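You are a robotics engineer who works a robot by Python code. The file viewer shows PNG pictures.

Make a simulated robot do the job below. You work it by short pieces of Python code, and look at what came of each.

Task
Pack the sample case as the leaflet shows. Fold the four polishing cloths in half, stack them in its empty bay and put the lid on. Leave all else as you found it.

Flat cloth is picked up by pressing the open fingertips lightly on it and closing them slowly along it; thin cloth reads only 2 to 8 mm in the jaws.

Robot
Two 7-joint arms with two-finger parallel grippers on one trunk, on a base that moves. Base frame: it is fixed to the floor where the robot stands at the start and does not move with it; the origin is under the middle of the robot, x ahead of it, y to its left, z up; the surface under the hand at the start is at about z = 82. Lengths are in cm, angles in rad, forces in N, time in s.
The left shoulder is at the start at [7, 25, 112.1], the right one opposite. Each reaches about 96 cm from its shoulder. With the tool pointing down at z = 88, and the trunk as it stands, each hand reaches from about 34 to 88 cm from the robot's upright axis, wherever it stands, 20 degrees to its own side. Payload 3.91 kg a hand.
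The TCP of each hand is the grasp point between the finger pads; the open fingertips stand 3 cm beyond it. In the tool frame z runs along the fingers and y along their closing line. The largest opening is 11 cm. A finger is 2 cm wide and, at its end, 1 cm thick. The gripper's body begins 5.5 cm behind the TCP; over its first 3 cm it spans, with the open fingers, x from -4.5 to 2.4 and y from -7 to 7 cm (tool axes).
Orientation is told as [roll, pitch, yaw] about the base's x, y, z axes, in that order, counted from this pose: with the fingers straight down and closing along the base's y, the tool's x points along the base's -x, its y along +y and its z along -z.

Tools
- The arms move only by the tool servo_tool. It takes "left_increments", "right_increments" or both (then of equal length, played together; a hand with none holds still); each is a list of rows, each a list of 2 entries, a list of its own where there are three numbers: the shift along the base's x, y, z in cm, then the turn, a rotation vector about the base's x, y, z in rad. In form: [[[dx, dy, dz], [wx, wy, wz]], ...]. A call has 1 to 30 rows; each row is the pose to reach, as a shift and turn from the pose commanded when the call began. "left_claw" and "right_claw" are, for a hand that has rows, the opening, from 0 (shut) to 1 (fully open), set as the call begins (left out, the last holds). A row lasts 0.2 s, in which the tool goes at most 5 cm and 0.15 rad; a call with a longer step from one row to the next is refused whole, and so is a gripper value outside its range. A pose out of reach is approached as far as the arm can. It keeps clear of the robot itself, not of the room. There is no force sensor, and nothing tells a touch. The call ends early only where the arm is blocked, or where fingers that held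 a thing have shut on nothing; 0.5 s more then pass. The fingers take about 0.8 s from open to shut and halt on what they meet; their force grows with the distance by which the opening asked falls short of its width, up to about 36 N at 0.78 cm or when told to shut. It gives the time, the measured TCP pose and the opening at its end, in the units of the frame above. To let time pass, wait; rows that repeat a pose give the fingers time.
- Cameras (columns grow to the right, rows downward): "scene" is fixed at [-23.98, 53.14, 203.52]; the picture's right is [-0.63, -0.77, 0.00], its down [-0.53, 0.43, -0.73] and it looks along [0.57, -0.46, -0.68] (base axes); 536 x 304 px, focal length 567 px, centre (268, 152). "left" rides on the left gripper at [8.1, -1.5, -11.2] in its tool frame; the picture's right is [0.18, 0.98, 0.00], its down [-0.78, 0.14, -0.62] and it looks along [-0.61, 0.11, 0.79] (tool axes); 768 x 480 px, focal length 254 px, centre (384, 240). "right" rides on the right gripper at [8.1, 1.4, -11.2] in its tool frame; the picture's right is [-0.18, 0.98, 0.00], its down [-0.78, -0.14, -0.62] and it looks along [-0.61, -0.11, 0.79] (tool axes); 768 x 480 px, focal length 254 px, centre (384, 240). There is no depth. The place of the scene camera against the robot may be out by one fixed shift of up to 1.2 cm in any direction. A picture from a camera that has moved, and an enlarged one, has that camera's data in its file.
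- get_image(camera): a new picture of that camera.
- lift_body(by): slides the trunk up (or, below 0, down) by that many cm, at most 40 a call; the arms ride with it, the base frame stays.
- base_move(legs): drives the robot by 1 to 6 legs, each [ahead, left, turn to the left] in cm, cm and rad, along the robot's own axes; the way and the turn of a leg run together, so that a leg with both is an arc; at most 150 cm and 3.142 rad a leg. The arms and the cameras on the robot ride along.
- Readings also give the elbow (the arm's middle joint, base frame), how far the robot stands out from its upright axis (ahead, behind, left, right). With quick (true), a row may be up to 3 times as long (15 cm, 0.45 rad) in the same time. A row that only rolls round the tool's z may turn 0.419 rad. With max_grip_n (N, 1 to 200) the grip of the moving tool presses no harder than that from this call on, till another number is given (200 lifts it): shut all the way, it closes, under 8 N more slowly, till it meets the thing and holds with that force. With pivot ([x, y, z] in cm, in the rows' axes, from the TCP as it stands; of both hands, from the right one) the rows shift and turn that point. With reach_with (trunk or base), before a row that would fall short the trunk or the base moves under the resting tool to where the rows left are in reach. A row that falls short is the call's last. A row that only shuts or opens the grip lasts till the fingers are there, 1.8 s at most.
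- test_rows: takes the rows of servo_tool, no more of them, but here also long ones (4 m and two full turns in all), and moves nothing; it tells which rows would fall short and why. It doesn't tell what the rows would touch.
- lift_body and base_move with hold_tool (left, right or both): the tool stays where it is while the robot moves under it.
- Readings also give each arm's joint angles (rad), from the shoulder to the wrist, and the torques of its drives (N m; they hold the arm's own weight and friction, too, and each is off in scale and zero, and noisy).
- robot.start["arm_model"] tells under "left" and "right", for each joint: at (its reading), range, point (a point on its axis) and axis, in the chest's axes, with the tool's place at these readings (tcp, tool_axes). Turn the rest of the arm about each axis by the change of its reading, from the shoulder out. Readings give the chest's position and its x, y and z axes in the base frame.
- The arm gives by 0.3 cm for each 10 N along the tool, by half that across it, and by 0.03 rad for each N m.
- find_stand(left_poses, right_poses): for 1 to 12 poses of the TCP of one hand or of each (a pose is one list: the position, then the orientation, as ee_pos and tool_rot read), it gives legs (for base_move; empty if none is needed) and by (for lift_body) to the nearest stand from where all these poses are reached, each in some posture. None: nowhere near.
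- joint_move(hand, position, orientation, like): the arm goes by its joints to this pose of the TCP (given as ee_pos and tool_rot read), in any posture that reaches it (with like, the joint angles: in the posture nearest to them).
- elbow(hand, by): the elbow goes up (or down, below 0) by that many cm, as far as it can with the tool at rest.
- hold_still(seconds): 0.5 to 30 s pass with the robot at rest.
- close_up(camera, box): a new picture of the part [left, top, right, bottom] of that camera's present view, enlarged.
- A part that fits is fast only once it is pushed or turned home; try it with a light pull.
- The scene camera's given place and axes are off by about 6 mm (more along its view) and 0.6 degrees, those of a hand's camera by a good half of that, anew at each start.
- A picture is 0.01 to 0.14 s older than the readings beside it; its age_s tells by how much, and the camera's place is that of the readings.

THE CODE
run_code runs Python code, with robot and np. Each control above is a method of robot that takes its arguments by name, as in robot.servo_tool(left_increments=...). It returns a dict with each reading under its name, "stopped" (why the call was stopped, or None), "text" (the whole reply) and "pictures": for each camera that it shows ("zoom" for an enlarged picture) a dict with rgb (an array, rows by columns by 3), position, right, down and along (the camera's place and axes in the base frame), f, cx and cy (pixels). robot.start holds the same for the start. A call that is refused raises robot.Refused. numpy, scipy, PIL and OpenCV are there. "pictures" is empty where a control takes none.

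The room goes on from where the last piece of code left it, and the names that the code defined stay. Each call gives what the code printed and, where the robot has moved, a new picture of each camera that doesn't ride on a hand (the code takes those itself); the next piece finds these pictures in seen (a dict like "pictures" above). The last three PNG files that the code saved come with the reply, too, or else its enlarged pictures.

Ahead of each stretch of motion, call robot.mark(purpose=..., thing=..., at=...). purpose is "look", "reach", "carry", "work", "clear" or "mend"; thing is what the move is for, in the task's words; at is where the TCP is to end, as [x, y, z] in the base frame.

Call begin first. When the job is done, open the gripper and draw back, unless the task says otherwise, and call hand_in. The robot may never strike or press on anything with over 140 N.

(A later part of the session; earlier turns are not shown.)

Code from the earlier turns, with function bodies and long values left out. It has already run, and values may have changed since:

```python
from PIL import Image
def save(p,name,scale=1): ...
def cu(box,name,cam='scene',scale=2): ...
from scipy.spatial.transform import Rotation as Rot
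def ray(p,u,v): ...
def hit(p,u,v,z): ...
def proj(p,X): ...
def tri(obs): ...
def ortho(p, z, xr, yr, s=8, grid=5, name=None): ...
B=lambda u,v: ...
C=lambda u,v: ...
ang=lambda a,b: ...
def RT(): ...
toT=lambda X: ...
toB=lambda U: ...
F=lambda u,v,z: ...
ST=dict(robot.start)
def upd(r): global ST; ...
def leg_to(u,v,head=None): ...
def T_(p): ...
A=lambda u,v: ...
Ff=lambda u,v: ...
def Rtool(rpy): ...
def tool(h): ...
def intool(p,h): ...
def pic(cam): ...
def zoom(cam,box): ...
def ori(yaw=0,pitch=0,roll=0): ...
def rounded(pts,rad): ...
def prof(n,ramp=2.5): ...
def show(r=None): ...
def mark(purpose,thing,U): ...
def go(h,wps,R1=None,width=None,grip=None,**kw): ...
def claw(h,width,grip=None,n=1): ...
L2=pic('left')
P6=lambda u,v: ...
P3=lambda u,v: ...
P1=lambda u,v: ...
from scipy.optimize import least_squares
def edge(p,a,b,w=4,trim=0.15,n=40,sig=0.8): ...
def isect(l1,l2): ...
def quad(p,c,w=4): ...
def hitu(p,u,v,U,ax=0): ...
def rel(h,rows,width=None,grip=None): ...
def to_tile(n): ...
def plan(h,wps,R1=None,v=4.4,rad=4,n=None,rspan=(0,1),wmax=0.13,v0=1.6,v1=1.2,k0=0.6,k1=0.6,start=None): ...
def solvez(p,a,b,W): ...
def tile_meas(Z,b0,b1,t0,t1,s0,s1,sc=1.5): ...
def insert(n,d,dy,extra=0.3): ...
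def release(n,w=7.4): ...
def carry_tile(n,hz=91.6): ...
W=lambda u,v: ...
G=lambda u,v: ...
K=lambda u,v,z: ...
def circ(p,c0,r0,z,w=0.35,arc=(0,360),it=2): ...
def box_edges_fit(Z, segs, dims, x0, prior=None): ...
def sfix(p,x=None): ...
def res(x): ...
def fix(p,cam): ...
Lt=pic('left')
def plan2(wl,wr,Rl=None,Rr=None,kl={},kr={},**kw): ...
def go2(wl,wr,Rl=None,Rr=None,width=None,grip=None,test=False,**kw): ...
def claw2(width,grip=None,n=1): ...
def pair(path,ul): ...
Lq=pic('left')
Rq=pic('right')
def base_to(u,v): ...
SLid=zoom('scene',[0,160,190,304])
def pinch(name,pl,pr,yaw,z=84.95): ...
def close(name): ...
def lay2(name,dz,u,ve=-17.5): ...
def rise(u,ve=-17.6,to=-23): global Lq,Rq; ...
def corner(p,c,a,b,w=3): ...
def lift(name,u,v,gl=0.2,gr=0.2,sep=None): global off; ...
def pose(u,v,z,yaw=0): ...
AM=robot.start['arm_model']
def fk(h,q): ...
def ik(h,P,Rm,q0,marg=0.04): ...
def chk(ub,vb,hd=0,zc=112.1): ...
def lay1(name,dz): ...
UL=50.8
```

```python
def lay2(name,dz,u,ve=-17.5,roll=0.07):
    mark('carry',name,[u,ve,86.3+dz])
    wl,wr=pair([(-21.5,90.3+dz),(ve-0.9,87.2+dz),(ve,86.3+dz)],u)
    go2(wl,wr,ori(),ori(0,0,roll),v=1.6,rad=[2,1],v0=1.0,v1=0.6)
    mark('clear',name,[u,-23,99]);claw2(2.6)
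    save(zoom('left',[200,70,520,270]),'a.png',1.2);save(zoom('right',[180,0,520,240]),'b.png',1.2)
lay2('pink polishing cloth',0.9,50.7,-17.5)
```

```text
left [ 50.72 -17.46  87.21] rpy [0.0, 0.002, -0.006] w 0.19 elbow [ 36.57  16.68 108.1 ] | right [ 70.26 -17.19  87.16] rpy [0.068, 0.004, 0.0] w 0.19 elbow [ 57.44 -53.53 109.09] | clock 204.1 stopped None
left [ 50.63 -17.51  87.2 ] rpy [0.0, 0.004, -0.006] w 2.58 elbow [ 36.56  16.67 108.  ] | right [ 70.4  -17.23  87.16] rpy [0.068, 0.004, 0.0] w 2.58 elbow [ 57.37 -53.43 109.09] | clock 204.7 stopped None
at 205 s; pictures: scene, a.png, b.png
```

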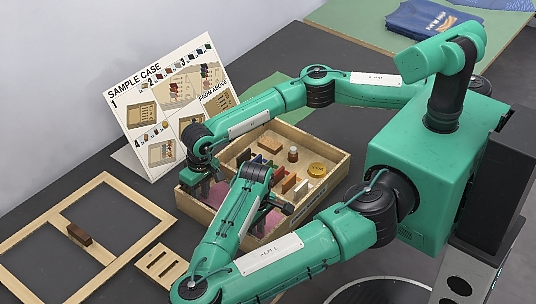

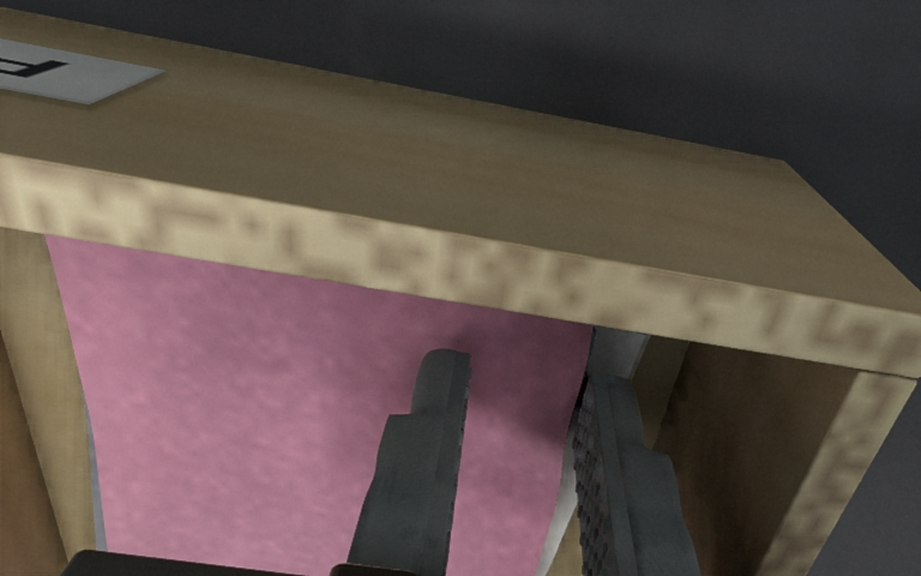

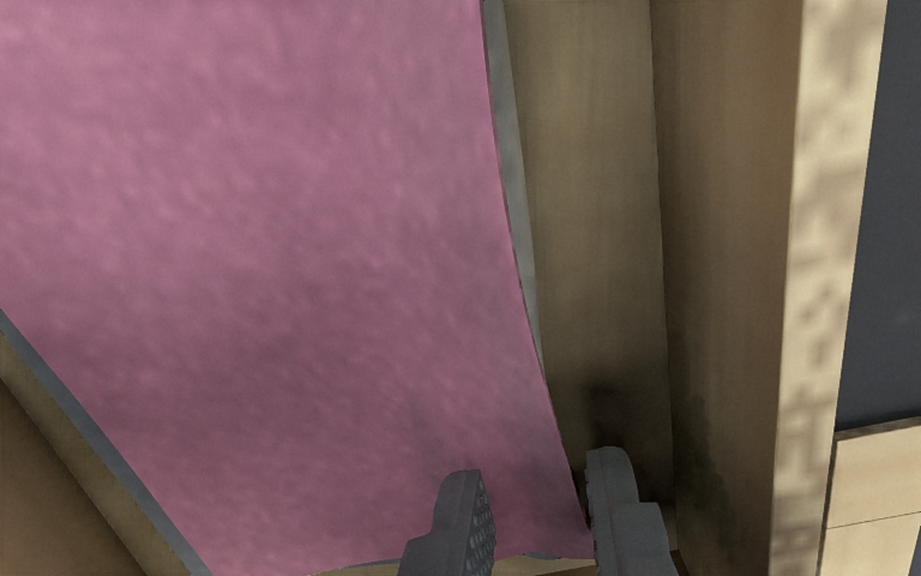

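```python
def rise(u,ve=-17.5,to=-23):
    global Lq,Rq
    wl,wr=pair([(ve,94),(to,99)],u)
    go2(wl,wr,ori(),ori(),v=3.2,rad=3,v0=1.2,rspan=(0.55,1))
    Lq=pic('left');Rq=pic('right')
    A_=ortho(Lq,83.6,(42,80),(-36,-8),s=20,grid=5);B_=ortho(Rq,83.6,(42,80),(-36,-8),s=20,grid=5)
    I=Image.new('RGB',(A_.width*2,A_.height));I.paste(A_,(0,0));I.paste(B_,(A_.width,0));I.save('c.png')
rise(50.7)
NL,NR=[73.3,-70.0],[92.8,-71.0];ny=-0.07
mark('reach','green polishing cloth',NL+[85])
wl=[[56,-63,99],NL+[96],NL+[89]];wr=[[75.5,-64,99],NR+[96],NR+[89]]
go2(wl,wr,ori(ny),ori(ny),width=4.2,rad=[12,5])
Lh=pic('left');Rh=pic('right')
ortho(Lh,82.2,(64,102),(-88,-53),s=20,grid=5,name='a.png');ortho(Rh,82.1,(64,102),(-88,-53),s=20,grid=5,name='b.png')
```

```text
left [ 50.82 -22.9   99.07] rpy [0.002, 0.002, 0.003] w 2.58 elbow [ 43.78  12.78 112.5 ] | right [ 70.26 -22.57  99.04] rpy [-0.002, 0.0, 0.001] w 2.58 elbow [ 59.03 -58.19 116.21] | clock 206.4 stopped None
left [ 73.35 -70.11  88.97] rpy [-0.003, -0.002, -0.066] w 4.2 elbow [ 57.57 -36.12 109.7 ] | right [ 92.79 -71.11  89.03] rpy [0.004, -0.002, -0.07] w 4.2 elbow [ 58.08 -85.24 110.19] | clock 211.0 stopped None
at 211 s; pictures: scene, c.png, a.png, b.png
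```

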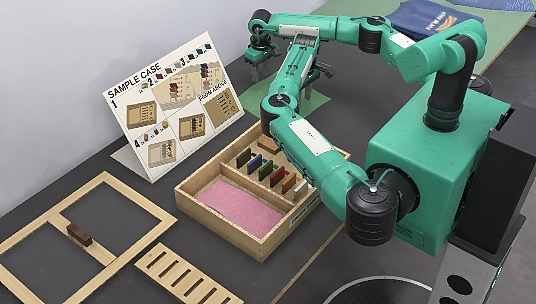

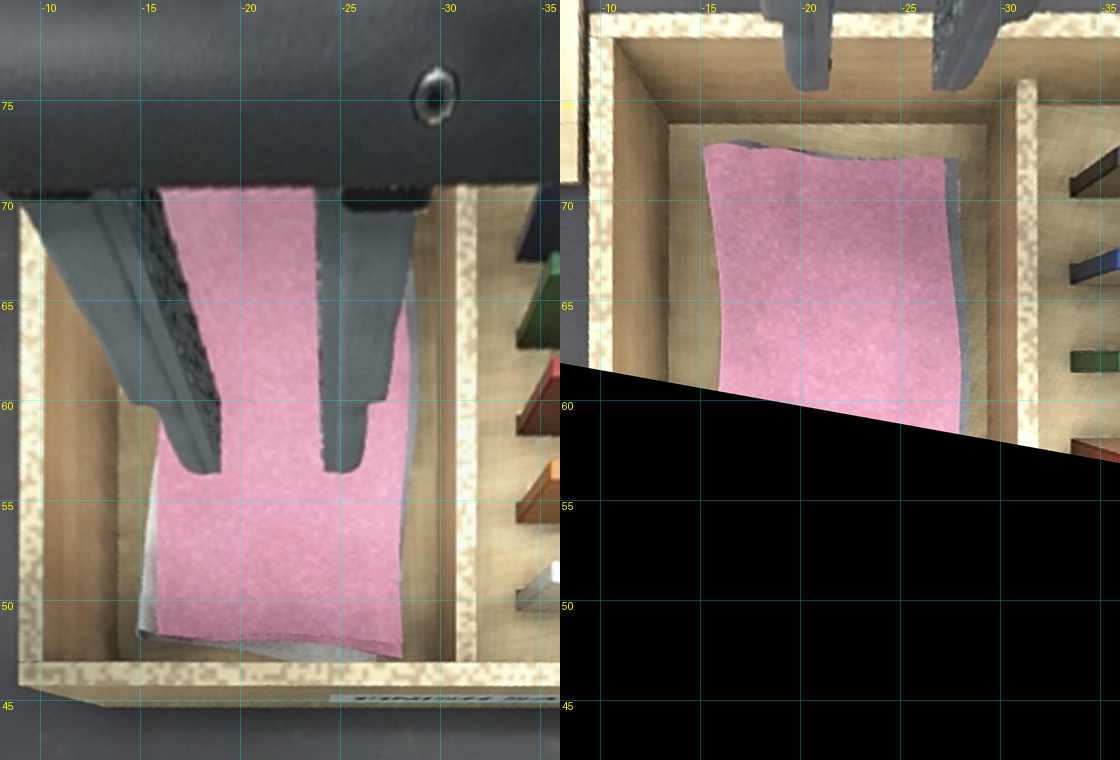

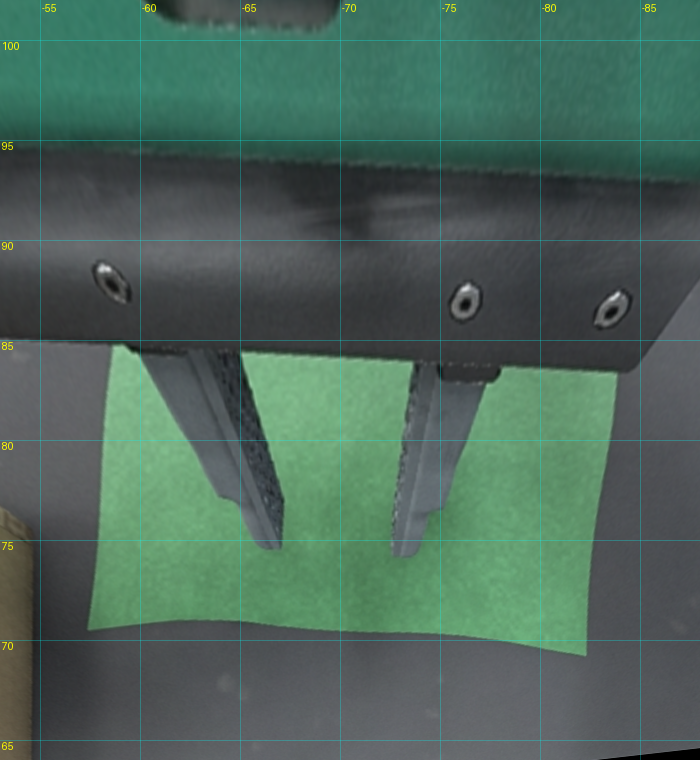

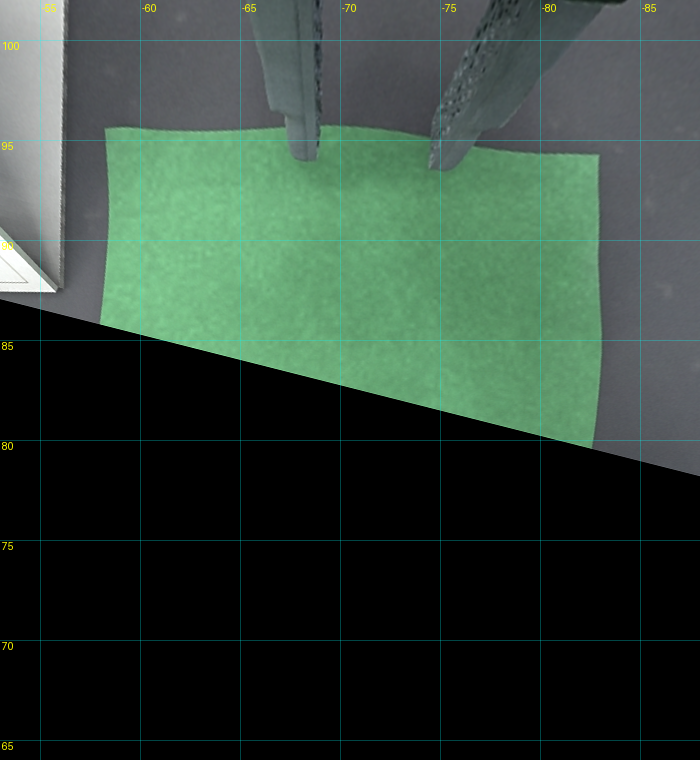

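```python
name='green polishing cloth';pl,pr=[73.3,-70.05],[92.75,-70.68];zl,zr=84.88,84.58
mark('reach',name,pl+[85])
go2([pl+[87],pl+[zl]],[pr+[87],pr+[zr]],ori(-0.06),ori(-0.06),rad=1,v=1.5,v1=0.4)
gl,gr=tool('left')[0][2]-zl,tool('right')[0][2]-zr;print('give',gl,gr)
if min(gl,gr)>0.17 and not ST['stopped']: close(name)
```

```text
left [ 73.25 -69.99  85.13] rpy [-0.002, -0.005, -0.067] w 4.18 elbow [ 57.24 -36.26 107.39] | right [ 92.76 -70.71  84.85] rpy [0.003, 0.0, -0.061] w 4.2 elbow [ 58.15 -84.44 108.09] | clock 212.2 stopped None
give 0.25 0.269999999999996
left [ 73.26 -70.03  85.14] rpy [0.004, -0.002, -0.067] w 0.19 elbow [ 57.18 -36.48 107.3 ] | right [ 92.73 -70.6   84.85] rpy [-0.002, -0.003, -0.058] w 0.23 elbow [ 58.15 -84.44 108.09] | clock 215.3 stopped None
at 215 s; pictures: scene, a.png, b.png
```

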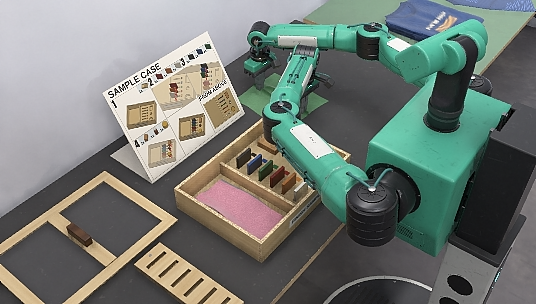

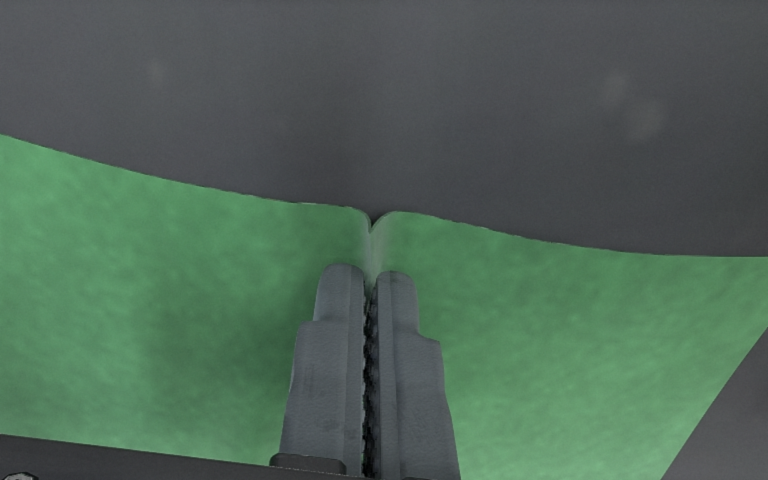

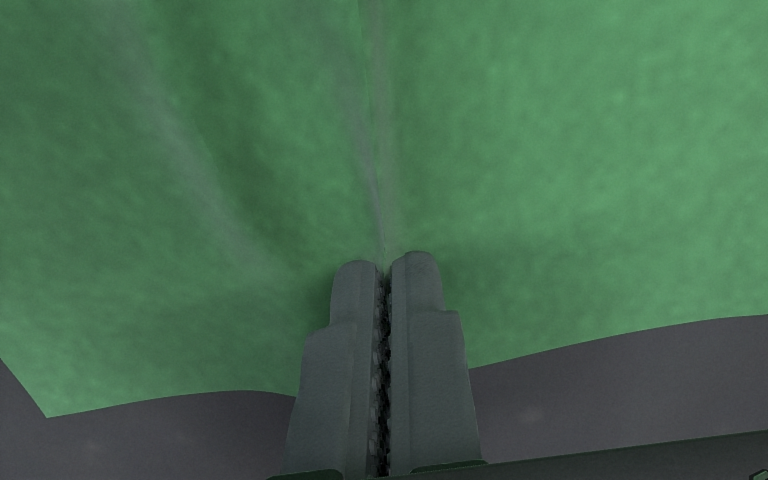

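```python
Lm_=pic('left');Rm_=pic('right')
A_=ortho(Lm_,82.2,(64,102),(-88,-53),s=15,grid=5);B_=ortho(Rm_,82.05,(64,102),(-88,-53),s=15,grid=5);I=Image.new('RGB',(A_.width*2,A_.height));I.paste(A_,(0,0));I.paste(B_,(A_.width,0));I.save('c.png')
tl,_=tool('left');tr,_=tool('right');sep=np.linalg.norm((tr-tl)[:2]);print(sep)
wl=[[tl[0],tl[1],101.5],[56,-67,105.4],[50.8,-50,105.4]];wr=[[tr[0],tr[1],101.3],[56+sep,-66.9,105.4],[50.8+sep,-49.7,105.4]]
kw=dict(v=3.4,v0=0.8,v1=1.0,k0=0.4,k1=0.35,rad=[6,8],rspan=(0.25,0.9))
a,b=plan2(wl,wr,ori(),ori(),**kw);t_=robot.test_rows(left_increments=a,right_increments=b)['text'];print(t_)
if 'every row' in t_:
    mark('work',name,[50.8,-50,105.2]);go2(wl,wr,ori(),ori(),grip=20,**kw)
    save(zoom('left',[320,95,440,215]),'a.png',1.0);save(zoom('scene',[250,70,370,170]),'b.png',2)
```

```text
19.478521504467423
every row is in reach
left [ 50.79 -50.13 105.13] rpy [0.0, -0.001, 0.0] w 0.19 elbow [ 59.86 -14.63 119.39] | right [ 70.32 -49.86 105.08] rpy [-0.003, 0.005, -0.004] w 0.19 elbow [ 57.79 -84.27 118.79] | clock 220.1 stopped None
at 221 s; pictures: scene, c.png, a.png, b.png
```

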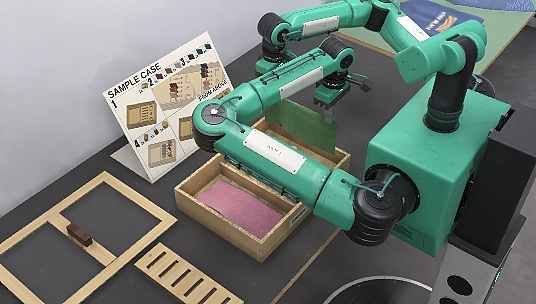

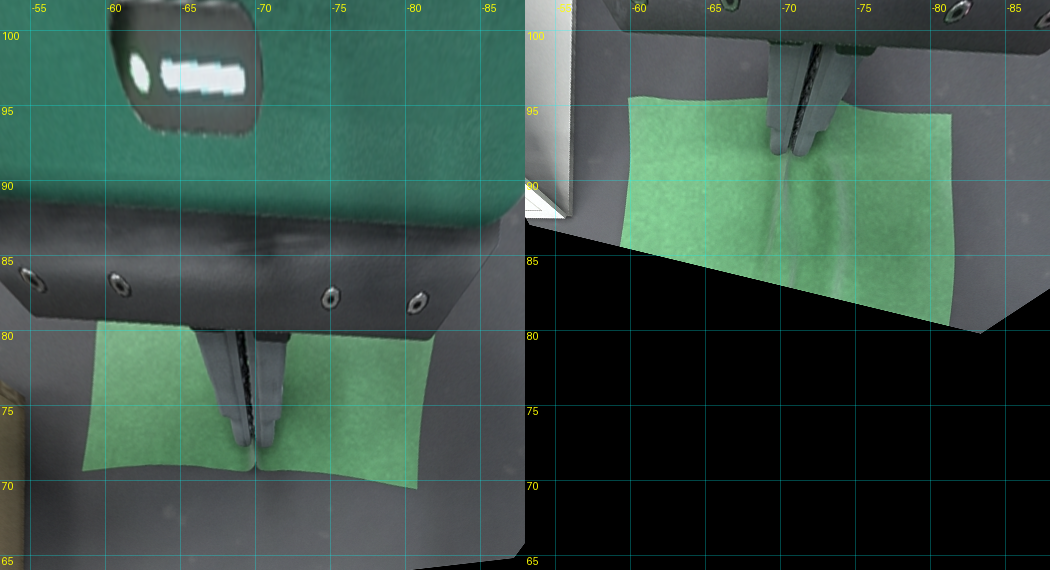

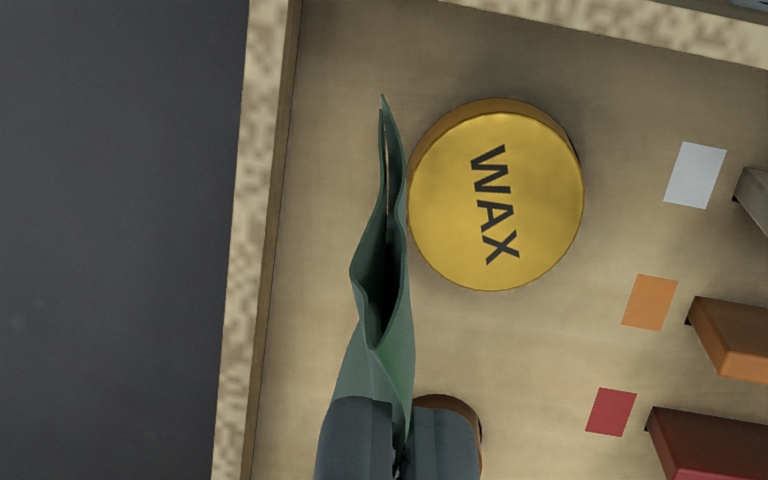

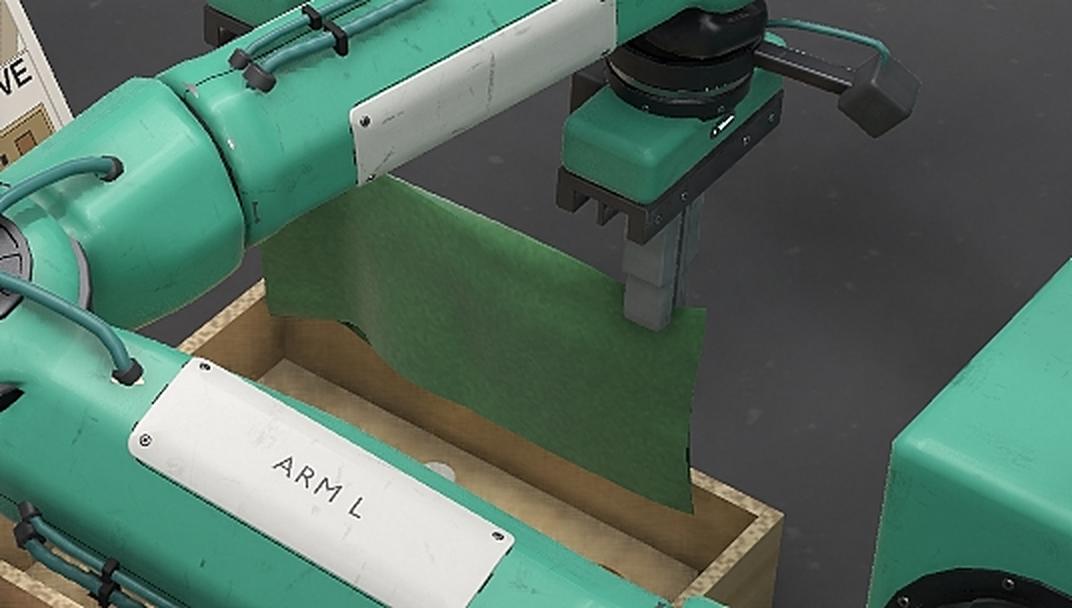

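```python
off=np.array([19.7,0.2,0]);UL=50.7
lay1('green polishing cloth',0.8)
```

```text
left [ 50.66 -26.15  94.77] rpy [-0.005, -0.005, 0.0] w 0.19 elbow [ 46.86  10.44 110.39] | right [ 70.27 -25.93  94.7 ] rpy [0.002, 0.007, -0.004] w 0.19 elbow [ 60.17 -61.96 114.2 ] | clock 225.1 stopped None
at 225 s; pictures: scene, a.png, b.png, c.png
```

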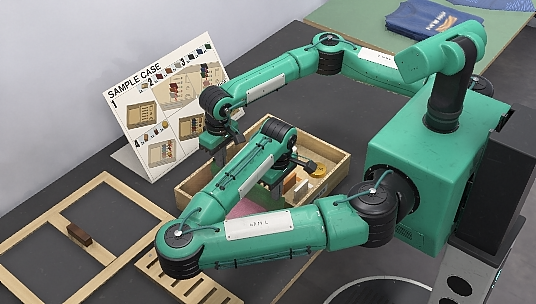

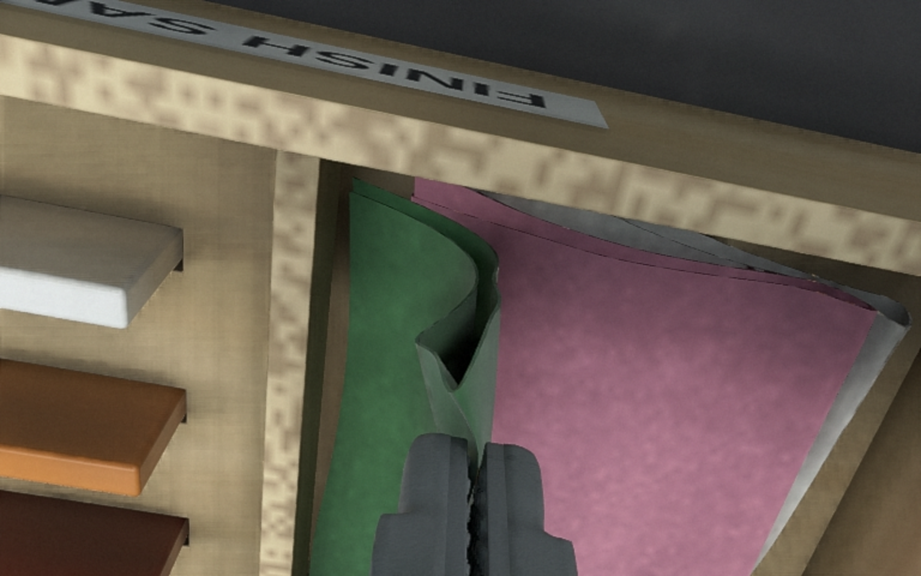

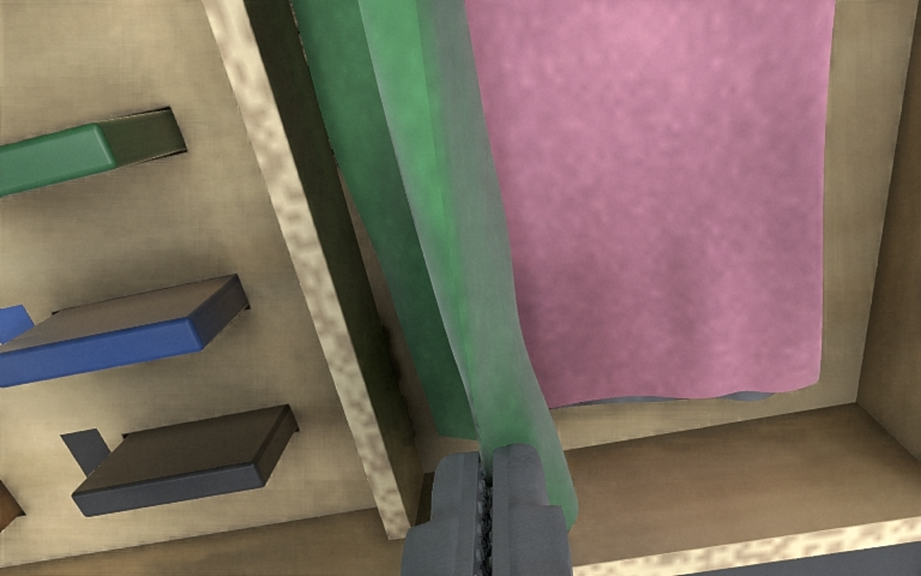

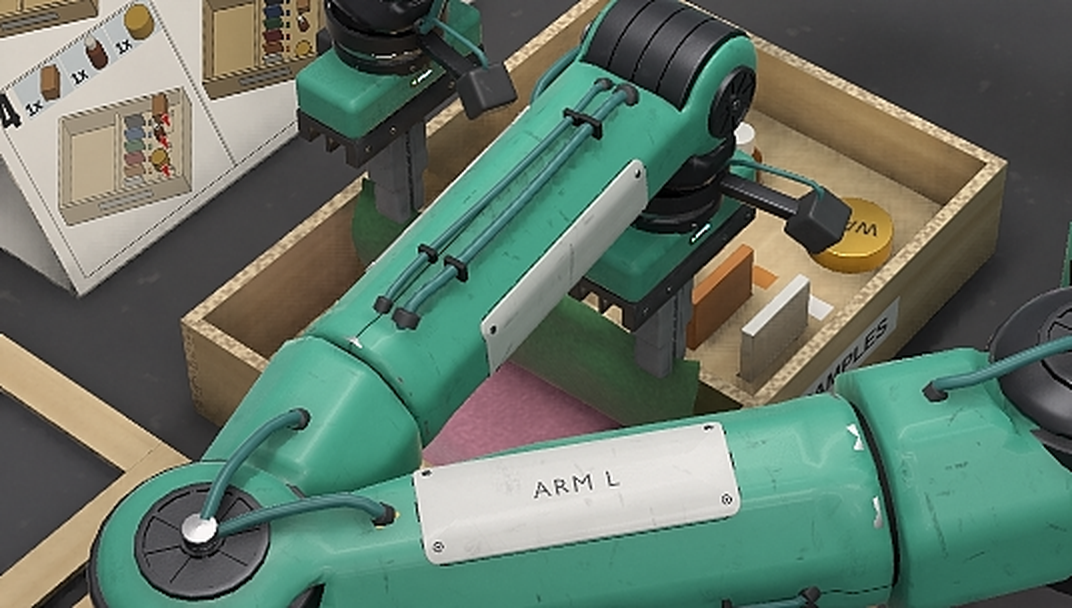

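```python
lay2('green polishing cloth',1.3,50.7,-17.3)
```

```text
left [ 50.77 -17.36  87.64] rpy [-0.0, 0.002, 0.002] w 0.19 elbow [ 36.46  16.68 108.3 ] | right [ 70.24 -17.07  87.56] rpy [0.065, -0.007, 0.007] w 0.19 elbow [ 57.38 -53.31 109.73] | clock 227.2 stopped None
left [ 50.76 -17.61  87.56] rpy [0.002, 0.007, 0.001] w 2.58 elbow [ 36.82  16.51 108.21] | right [ 70.55 -17.51  87.63] rpy [0.07, -0.013, 0.007] w 2.58 elbow [ 57.56 -53.87 109.69] | clock 228.4 stopped None
at 228 s; pictures: scene, a.png, b.png
```

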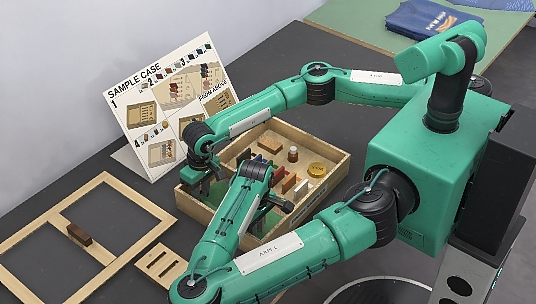

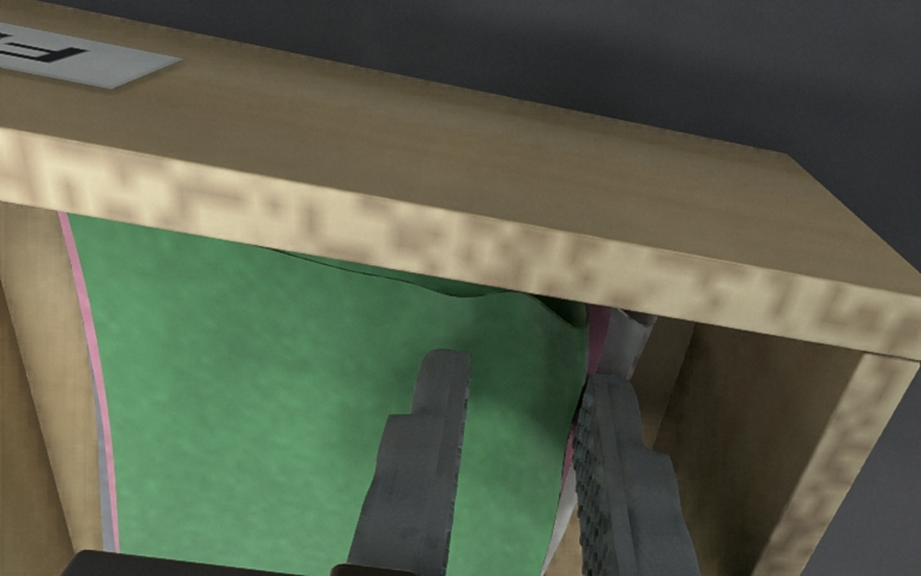

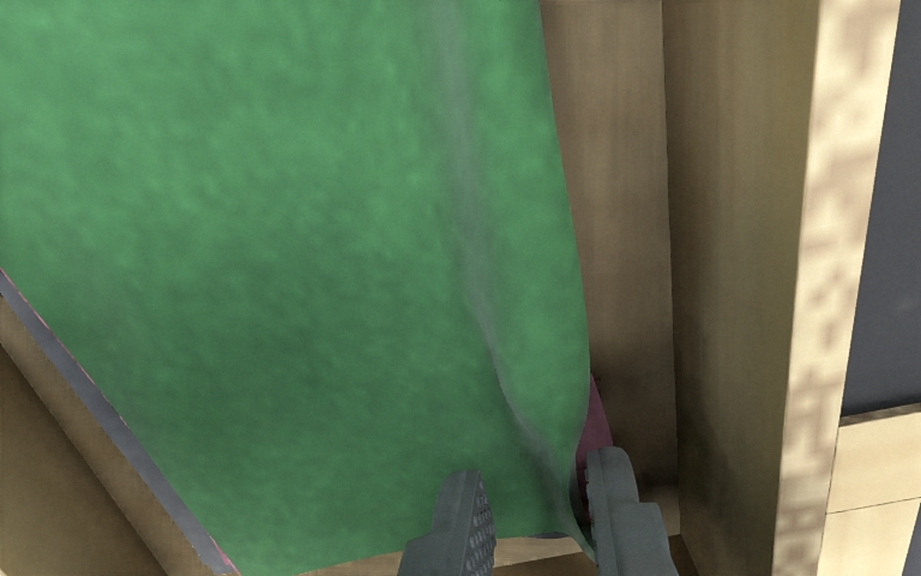

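```python
rise(50.7,-17.6)
save(zoom('left',[240,60,560,270]),'a.png',1.2);save(zoom('right',[280,0,520,200]),'b.png',1.3)
```

```text
left [ 50.78 -23.    99.04] rpy [-0.003, 0.0, 0.001] w 2.58 elbow [ 43.71  12.91 112.5 ] | right [ 70.38 -22.74  99.  ] rpy [0.006, 0.0, -0.002] w 2.58 elbow [ 59.12 -58.43 116.62] | clock 230.0 stopped None
at 230 s; pictures: scene, c.png, a.png, b.png
```

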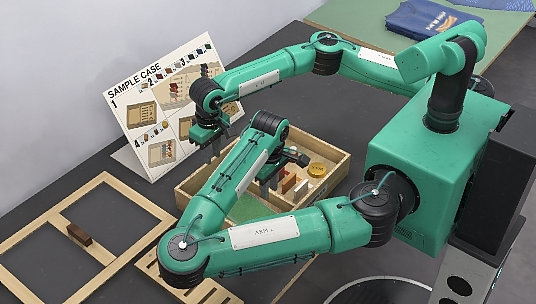

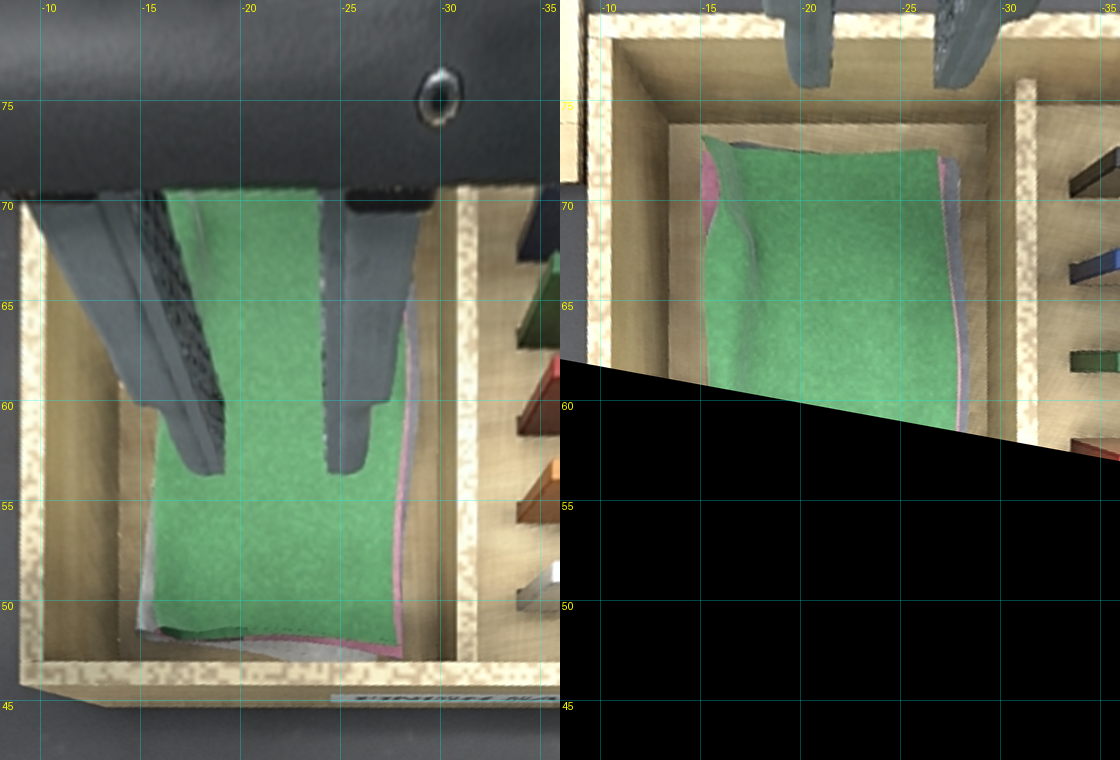

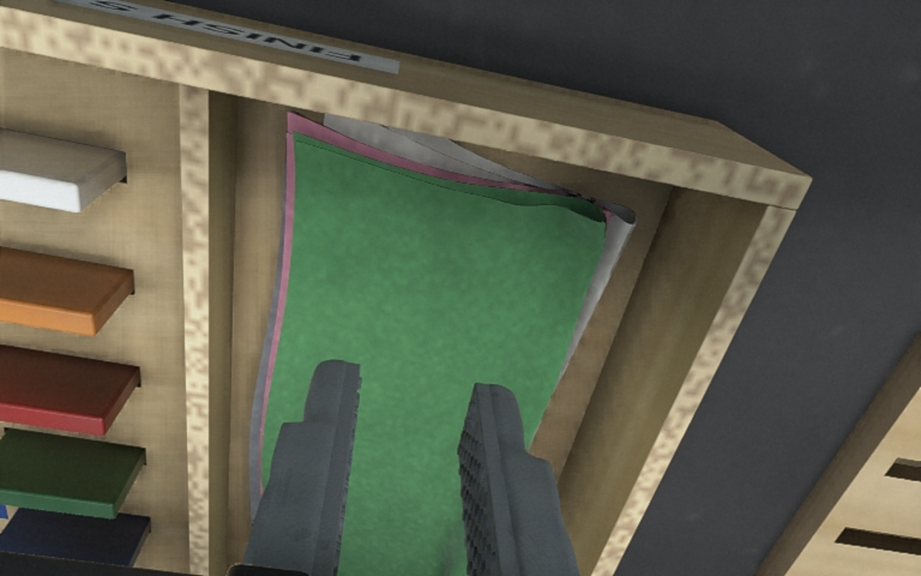

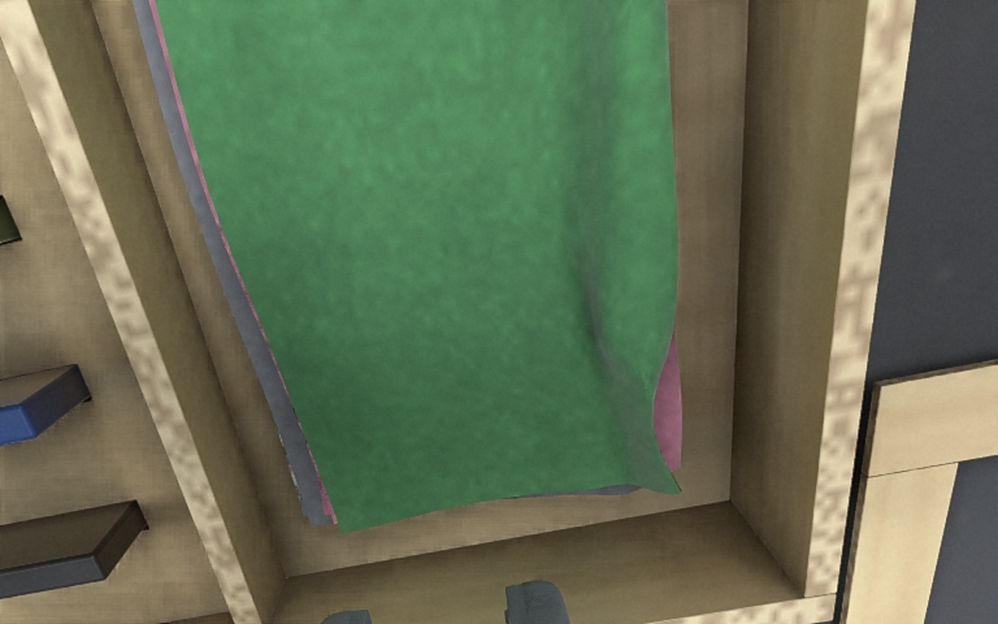

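```python
save(SLid,'a.png',2.5);ortho(SLid,83.3,(62,106),(-16,40),s=18,grid=5,name='b.png')
Zl=zoom('right',[540,0,768,300]);save(Zl,'c.png',1.5)
```

```text
at 230 s; pictures: a.png, b.png, c.png
```

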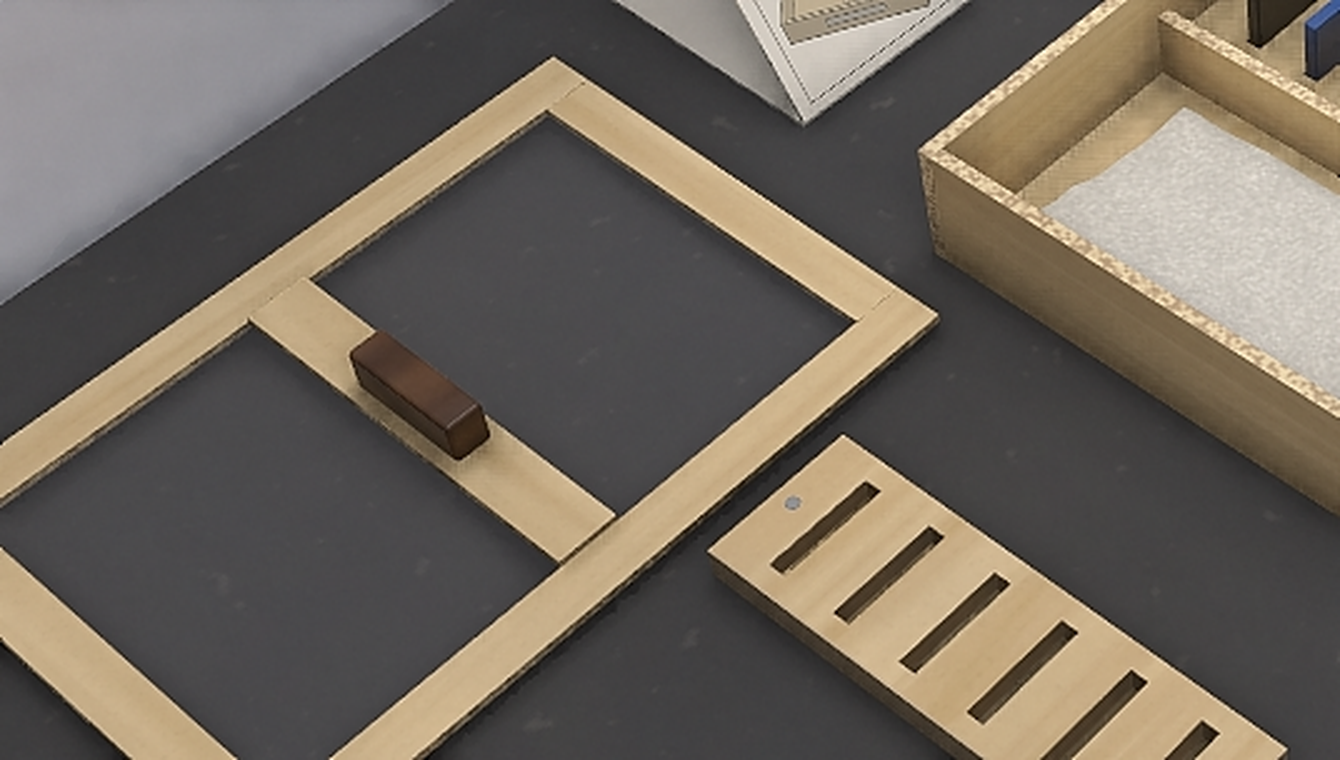

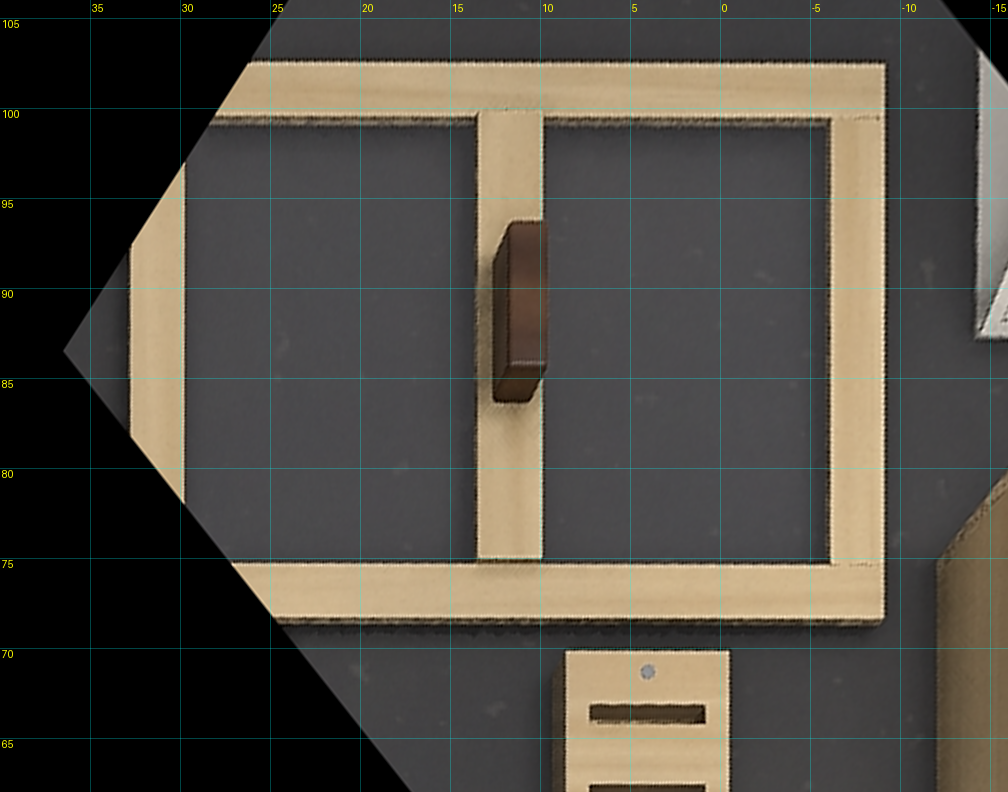

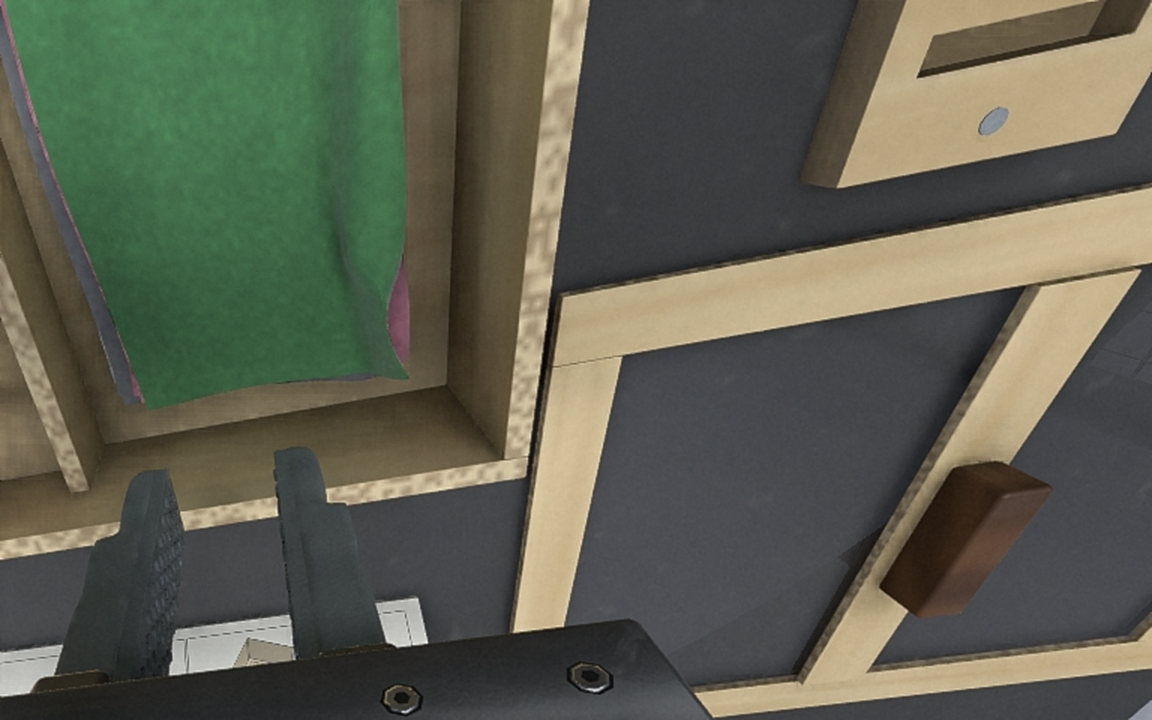

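```python
Q=lambda u,v:(Zl,u/1.5,v/1.5);S_=lambda u,v:(SLid,u/2.5,v/2.5)
print('NR top',tri([Q(563,296),S_(938,316)]))
print('inner NR',tri([Q(623,355),S_(853,320)]))
print('bar near-left top',tri([Q(1141,270),S_(558,561)]),'right',tri([Q(1043,284),S_(615,514)]))
print('bar far-right',tri([Q(805,683),S_(308,277)]))
print('handle near-left top',tri([Q(1052,489),S_(447,432)]),'near-right top',tri([Q(1001,497),S_(482,404)]),'far-right top',tri([Q(921,617),S_(383,332)]))
print('rack corner',tri([Q(838,188),S_(842,434)]))
for nm,p in(('Lt',Lt),('L2',L2)):pass
ortho(Lt,83.0,(66,106),(-12,40),s=18,grid=5,name='b.png')
save(zoom('scene',[60,235,200,304]),'a.png',2)
```

```text
NR top (array([71.09, -8.79, 83.69]), [0.23, 0.23])
inner NR (array([74.2 , -5.81, 83.7 ]), [0.36, 0.36])
bar near-left top (array([74.28, 13.72, 83.9 ]), [0.31, 0.31]) right (array([74.19, 10.18, 83.92]), [0.36, 0.36])
bar far-right (array([98.62, 10.17, 83.79]), [0.45, 0.45])
handle near-left top (array([82.8 , 13.  , 86.39]), [0.27, 0.27]) near-right top (array([82.78, 10.85, 86.47]), [0.27, 0.27]) far-right top (array([90.34, 11.03, 86.46]), [0.32, 0.32])
rack corner (array([68.84,  0.08, 84.48]), [0.24, 0.24])
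at 230 s; pictures: b.png, a.png
```

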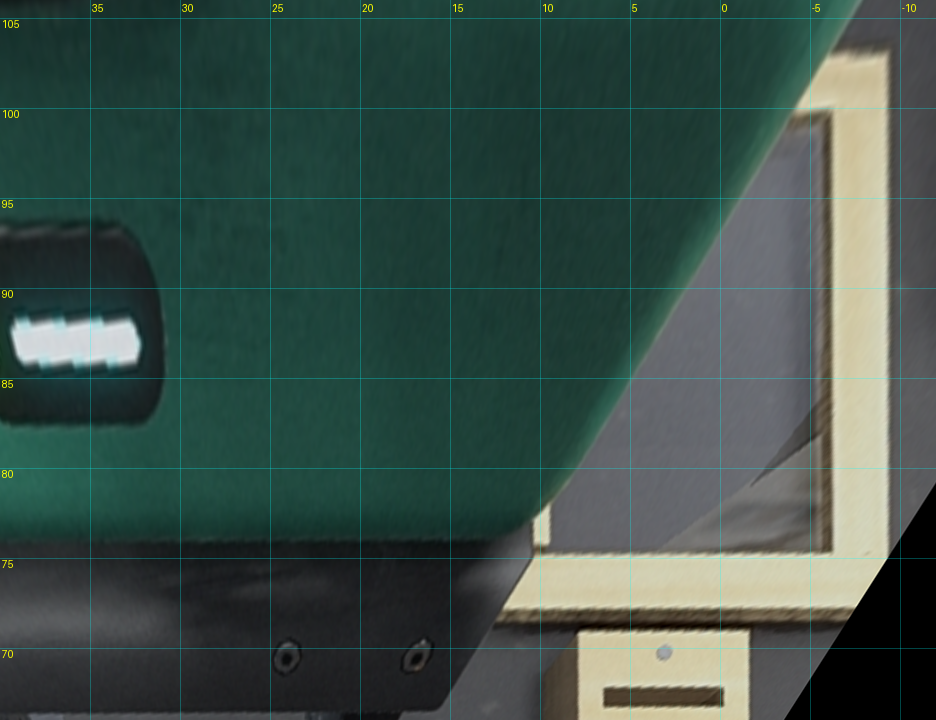

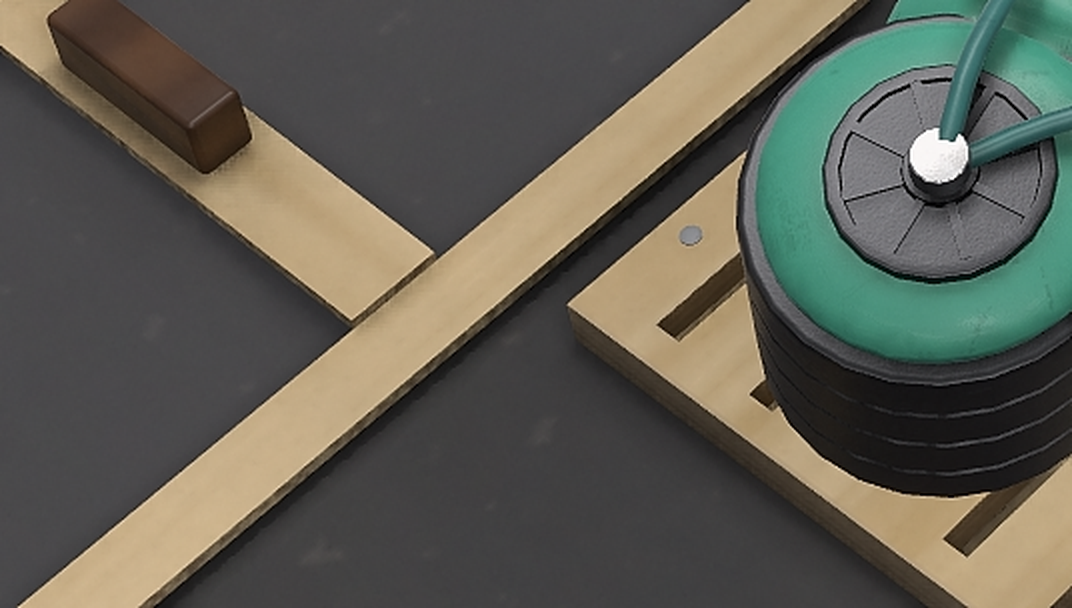

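```python
wl=[[54,-6,99],[86.7,11.9,97],[86.7,11.9,91]];wr=[[66,-45,100],[57,-70,101]]
kw=dict(kl=dict(rad=[12,5]),kr=dict(rad=12))
go2(wl+[[86.7,11.9,87]],wr,ori(),ori(),test=True,**kw)
mark('reach','lid',[86.7,11.9,87.2])
a,b=plan2(wl,wr,ori(),ori(),**kw)
r=upd(robot.servo_tool(left_increments=a,right_increments=b,left_claw=4.6/11));show()
Zh=zoom('left',[290,90,490,270]);save(Zh,'a.png',1.5);Lh=pic('left');save(Lh,'l.png');SB3=zoom('scene',[170,150,300,260]);save(SB3,'b.png',2)
```

```text
Traceback (most recent call last):
  File "code60", line 9, in go2
    a,b=plan2(wl,wr,Rl,Rr,**kw);assert len(a)<=30,len(a)
        ~~~~~^^^^^^^^^^^^^^^^^^
  File "code60", line 5, in plan2
    n=max(len(plan('left',wl,Rl,**kl)),len(plan('right',wr,Rr,**kr)))
              ~~~~^^^^^^^^^^^^^^^^^^^
  File "code24", line 4, in plan
    P,_=rounded([t]+list(wps),rad);s=np.r_[0,np.cumsum(np.linalg.norm(np.diff(P,axis=0),axis=1))];Ltot=max(s[-1],1e-6)
        ~~~~~~~^^^^^^^^^^^^^^^^^^^
  File "code14", line 19, in rounded
    ra=min(rads[i-1],la*(0.5 if i>1 else 1));rc=min(rads[i-1],lc*(0.5 if i<len(pts)-2 else 1))
           ~~~~^^^^^
IndexError: list index out of range
at 230 s; pictures: none, as the robot has not moved
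```

```python
kw=dict(kl=dict(rad=[12,5,1]),kr=dict(rad=12))
go2(wl+[[86.7,11.9,87]],wr,ori(),ori(),test=True,**kw)
mark('reach','lid',[86.7,11.9,87.2])
a,b=plan2(wl,wr,ori(),ori(),**kw)
r=upd(robot.servo_tool(left_increments=a,right_increments=b,left_claw=4.6/11));show()
Zh=zoom('left',[290,90,490,270]);save(Zh,'a.png',1.5);Lh=pic('left');save(Lh,'l.png');SB3=zoom('scene',[170,150,300,260]);save(SB3,'b.png',2)
```

```text
every row is in reach
left [86.57 11.96 90.98] rpy [0.004, -0.004, 0.001] w 4.6 elbow [ 49.2    8.18 109.6 ] | right [ 57.05 -69.96 101.  ] rpy [-0.005, 0.0, -0.002] w 2.58 elbow [  42.32 -103.74  115.2 ] | clock 234.0 stopped None
at 234 s; pictures: scene, a.png, l.png, b.png
```

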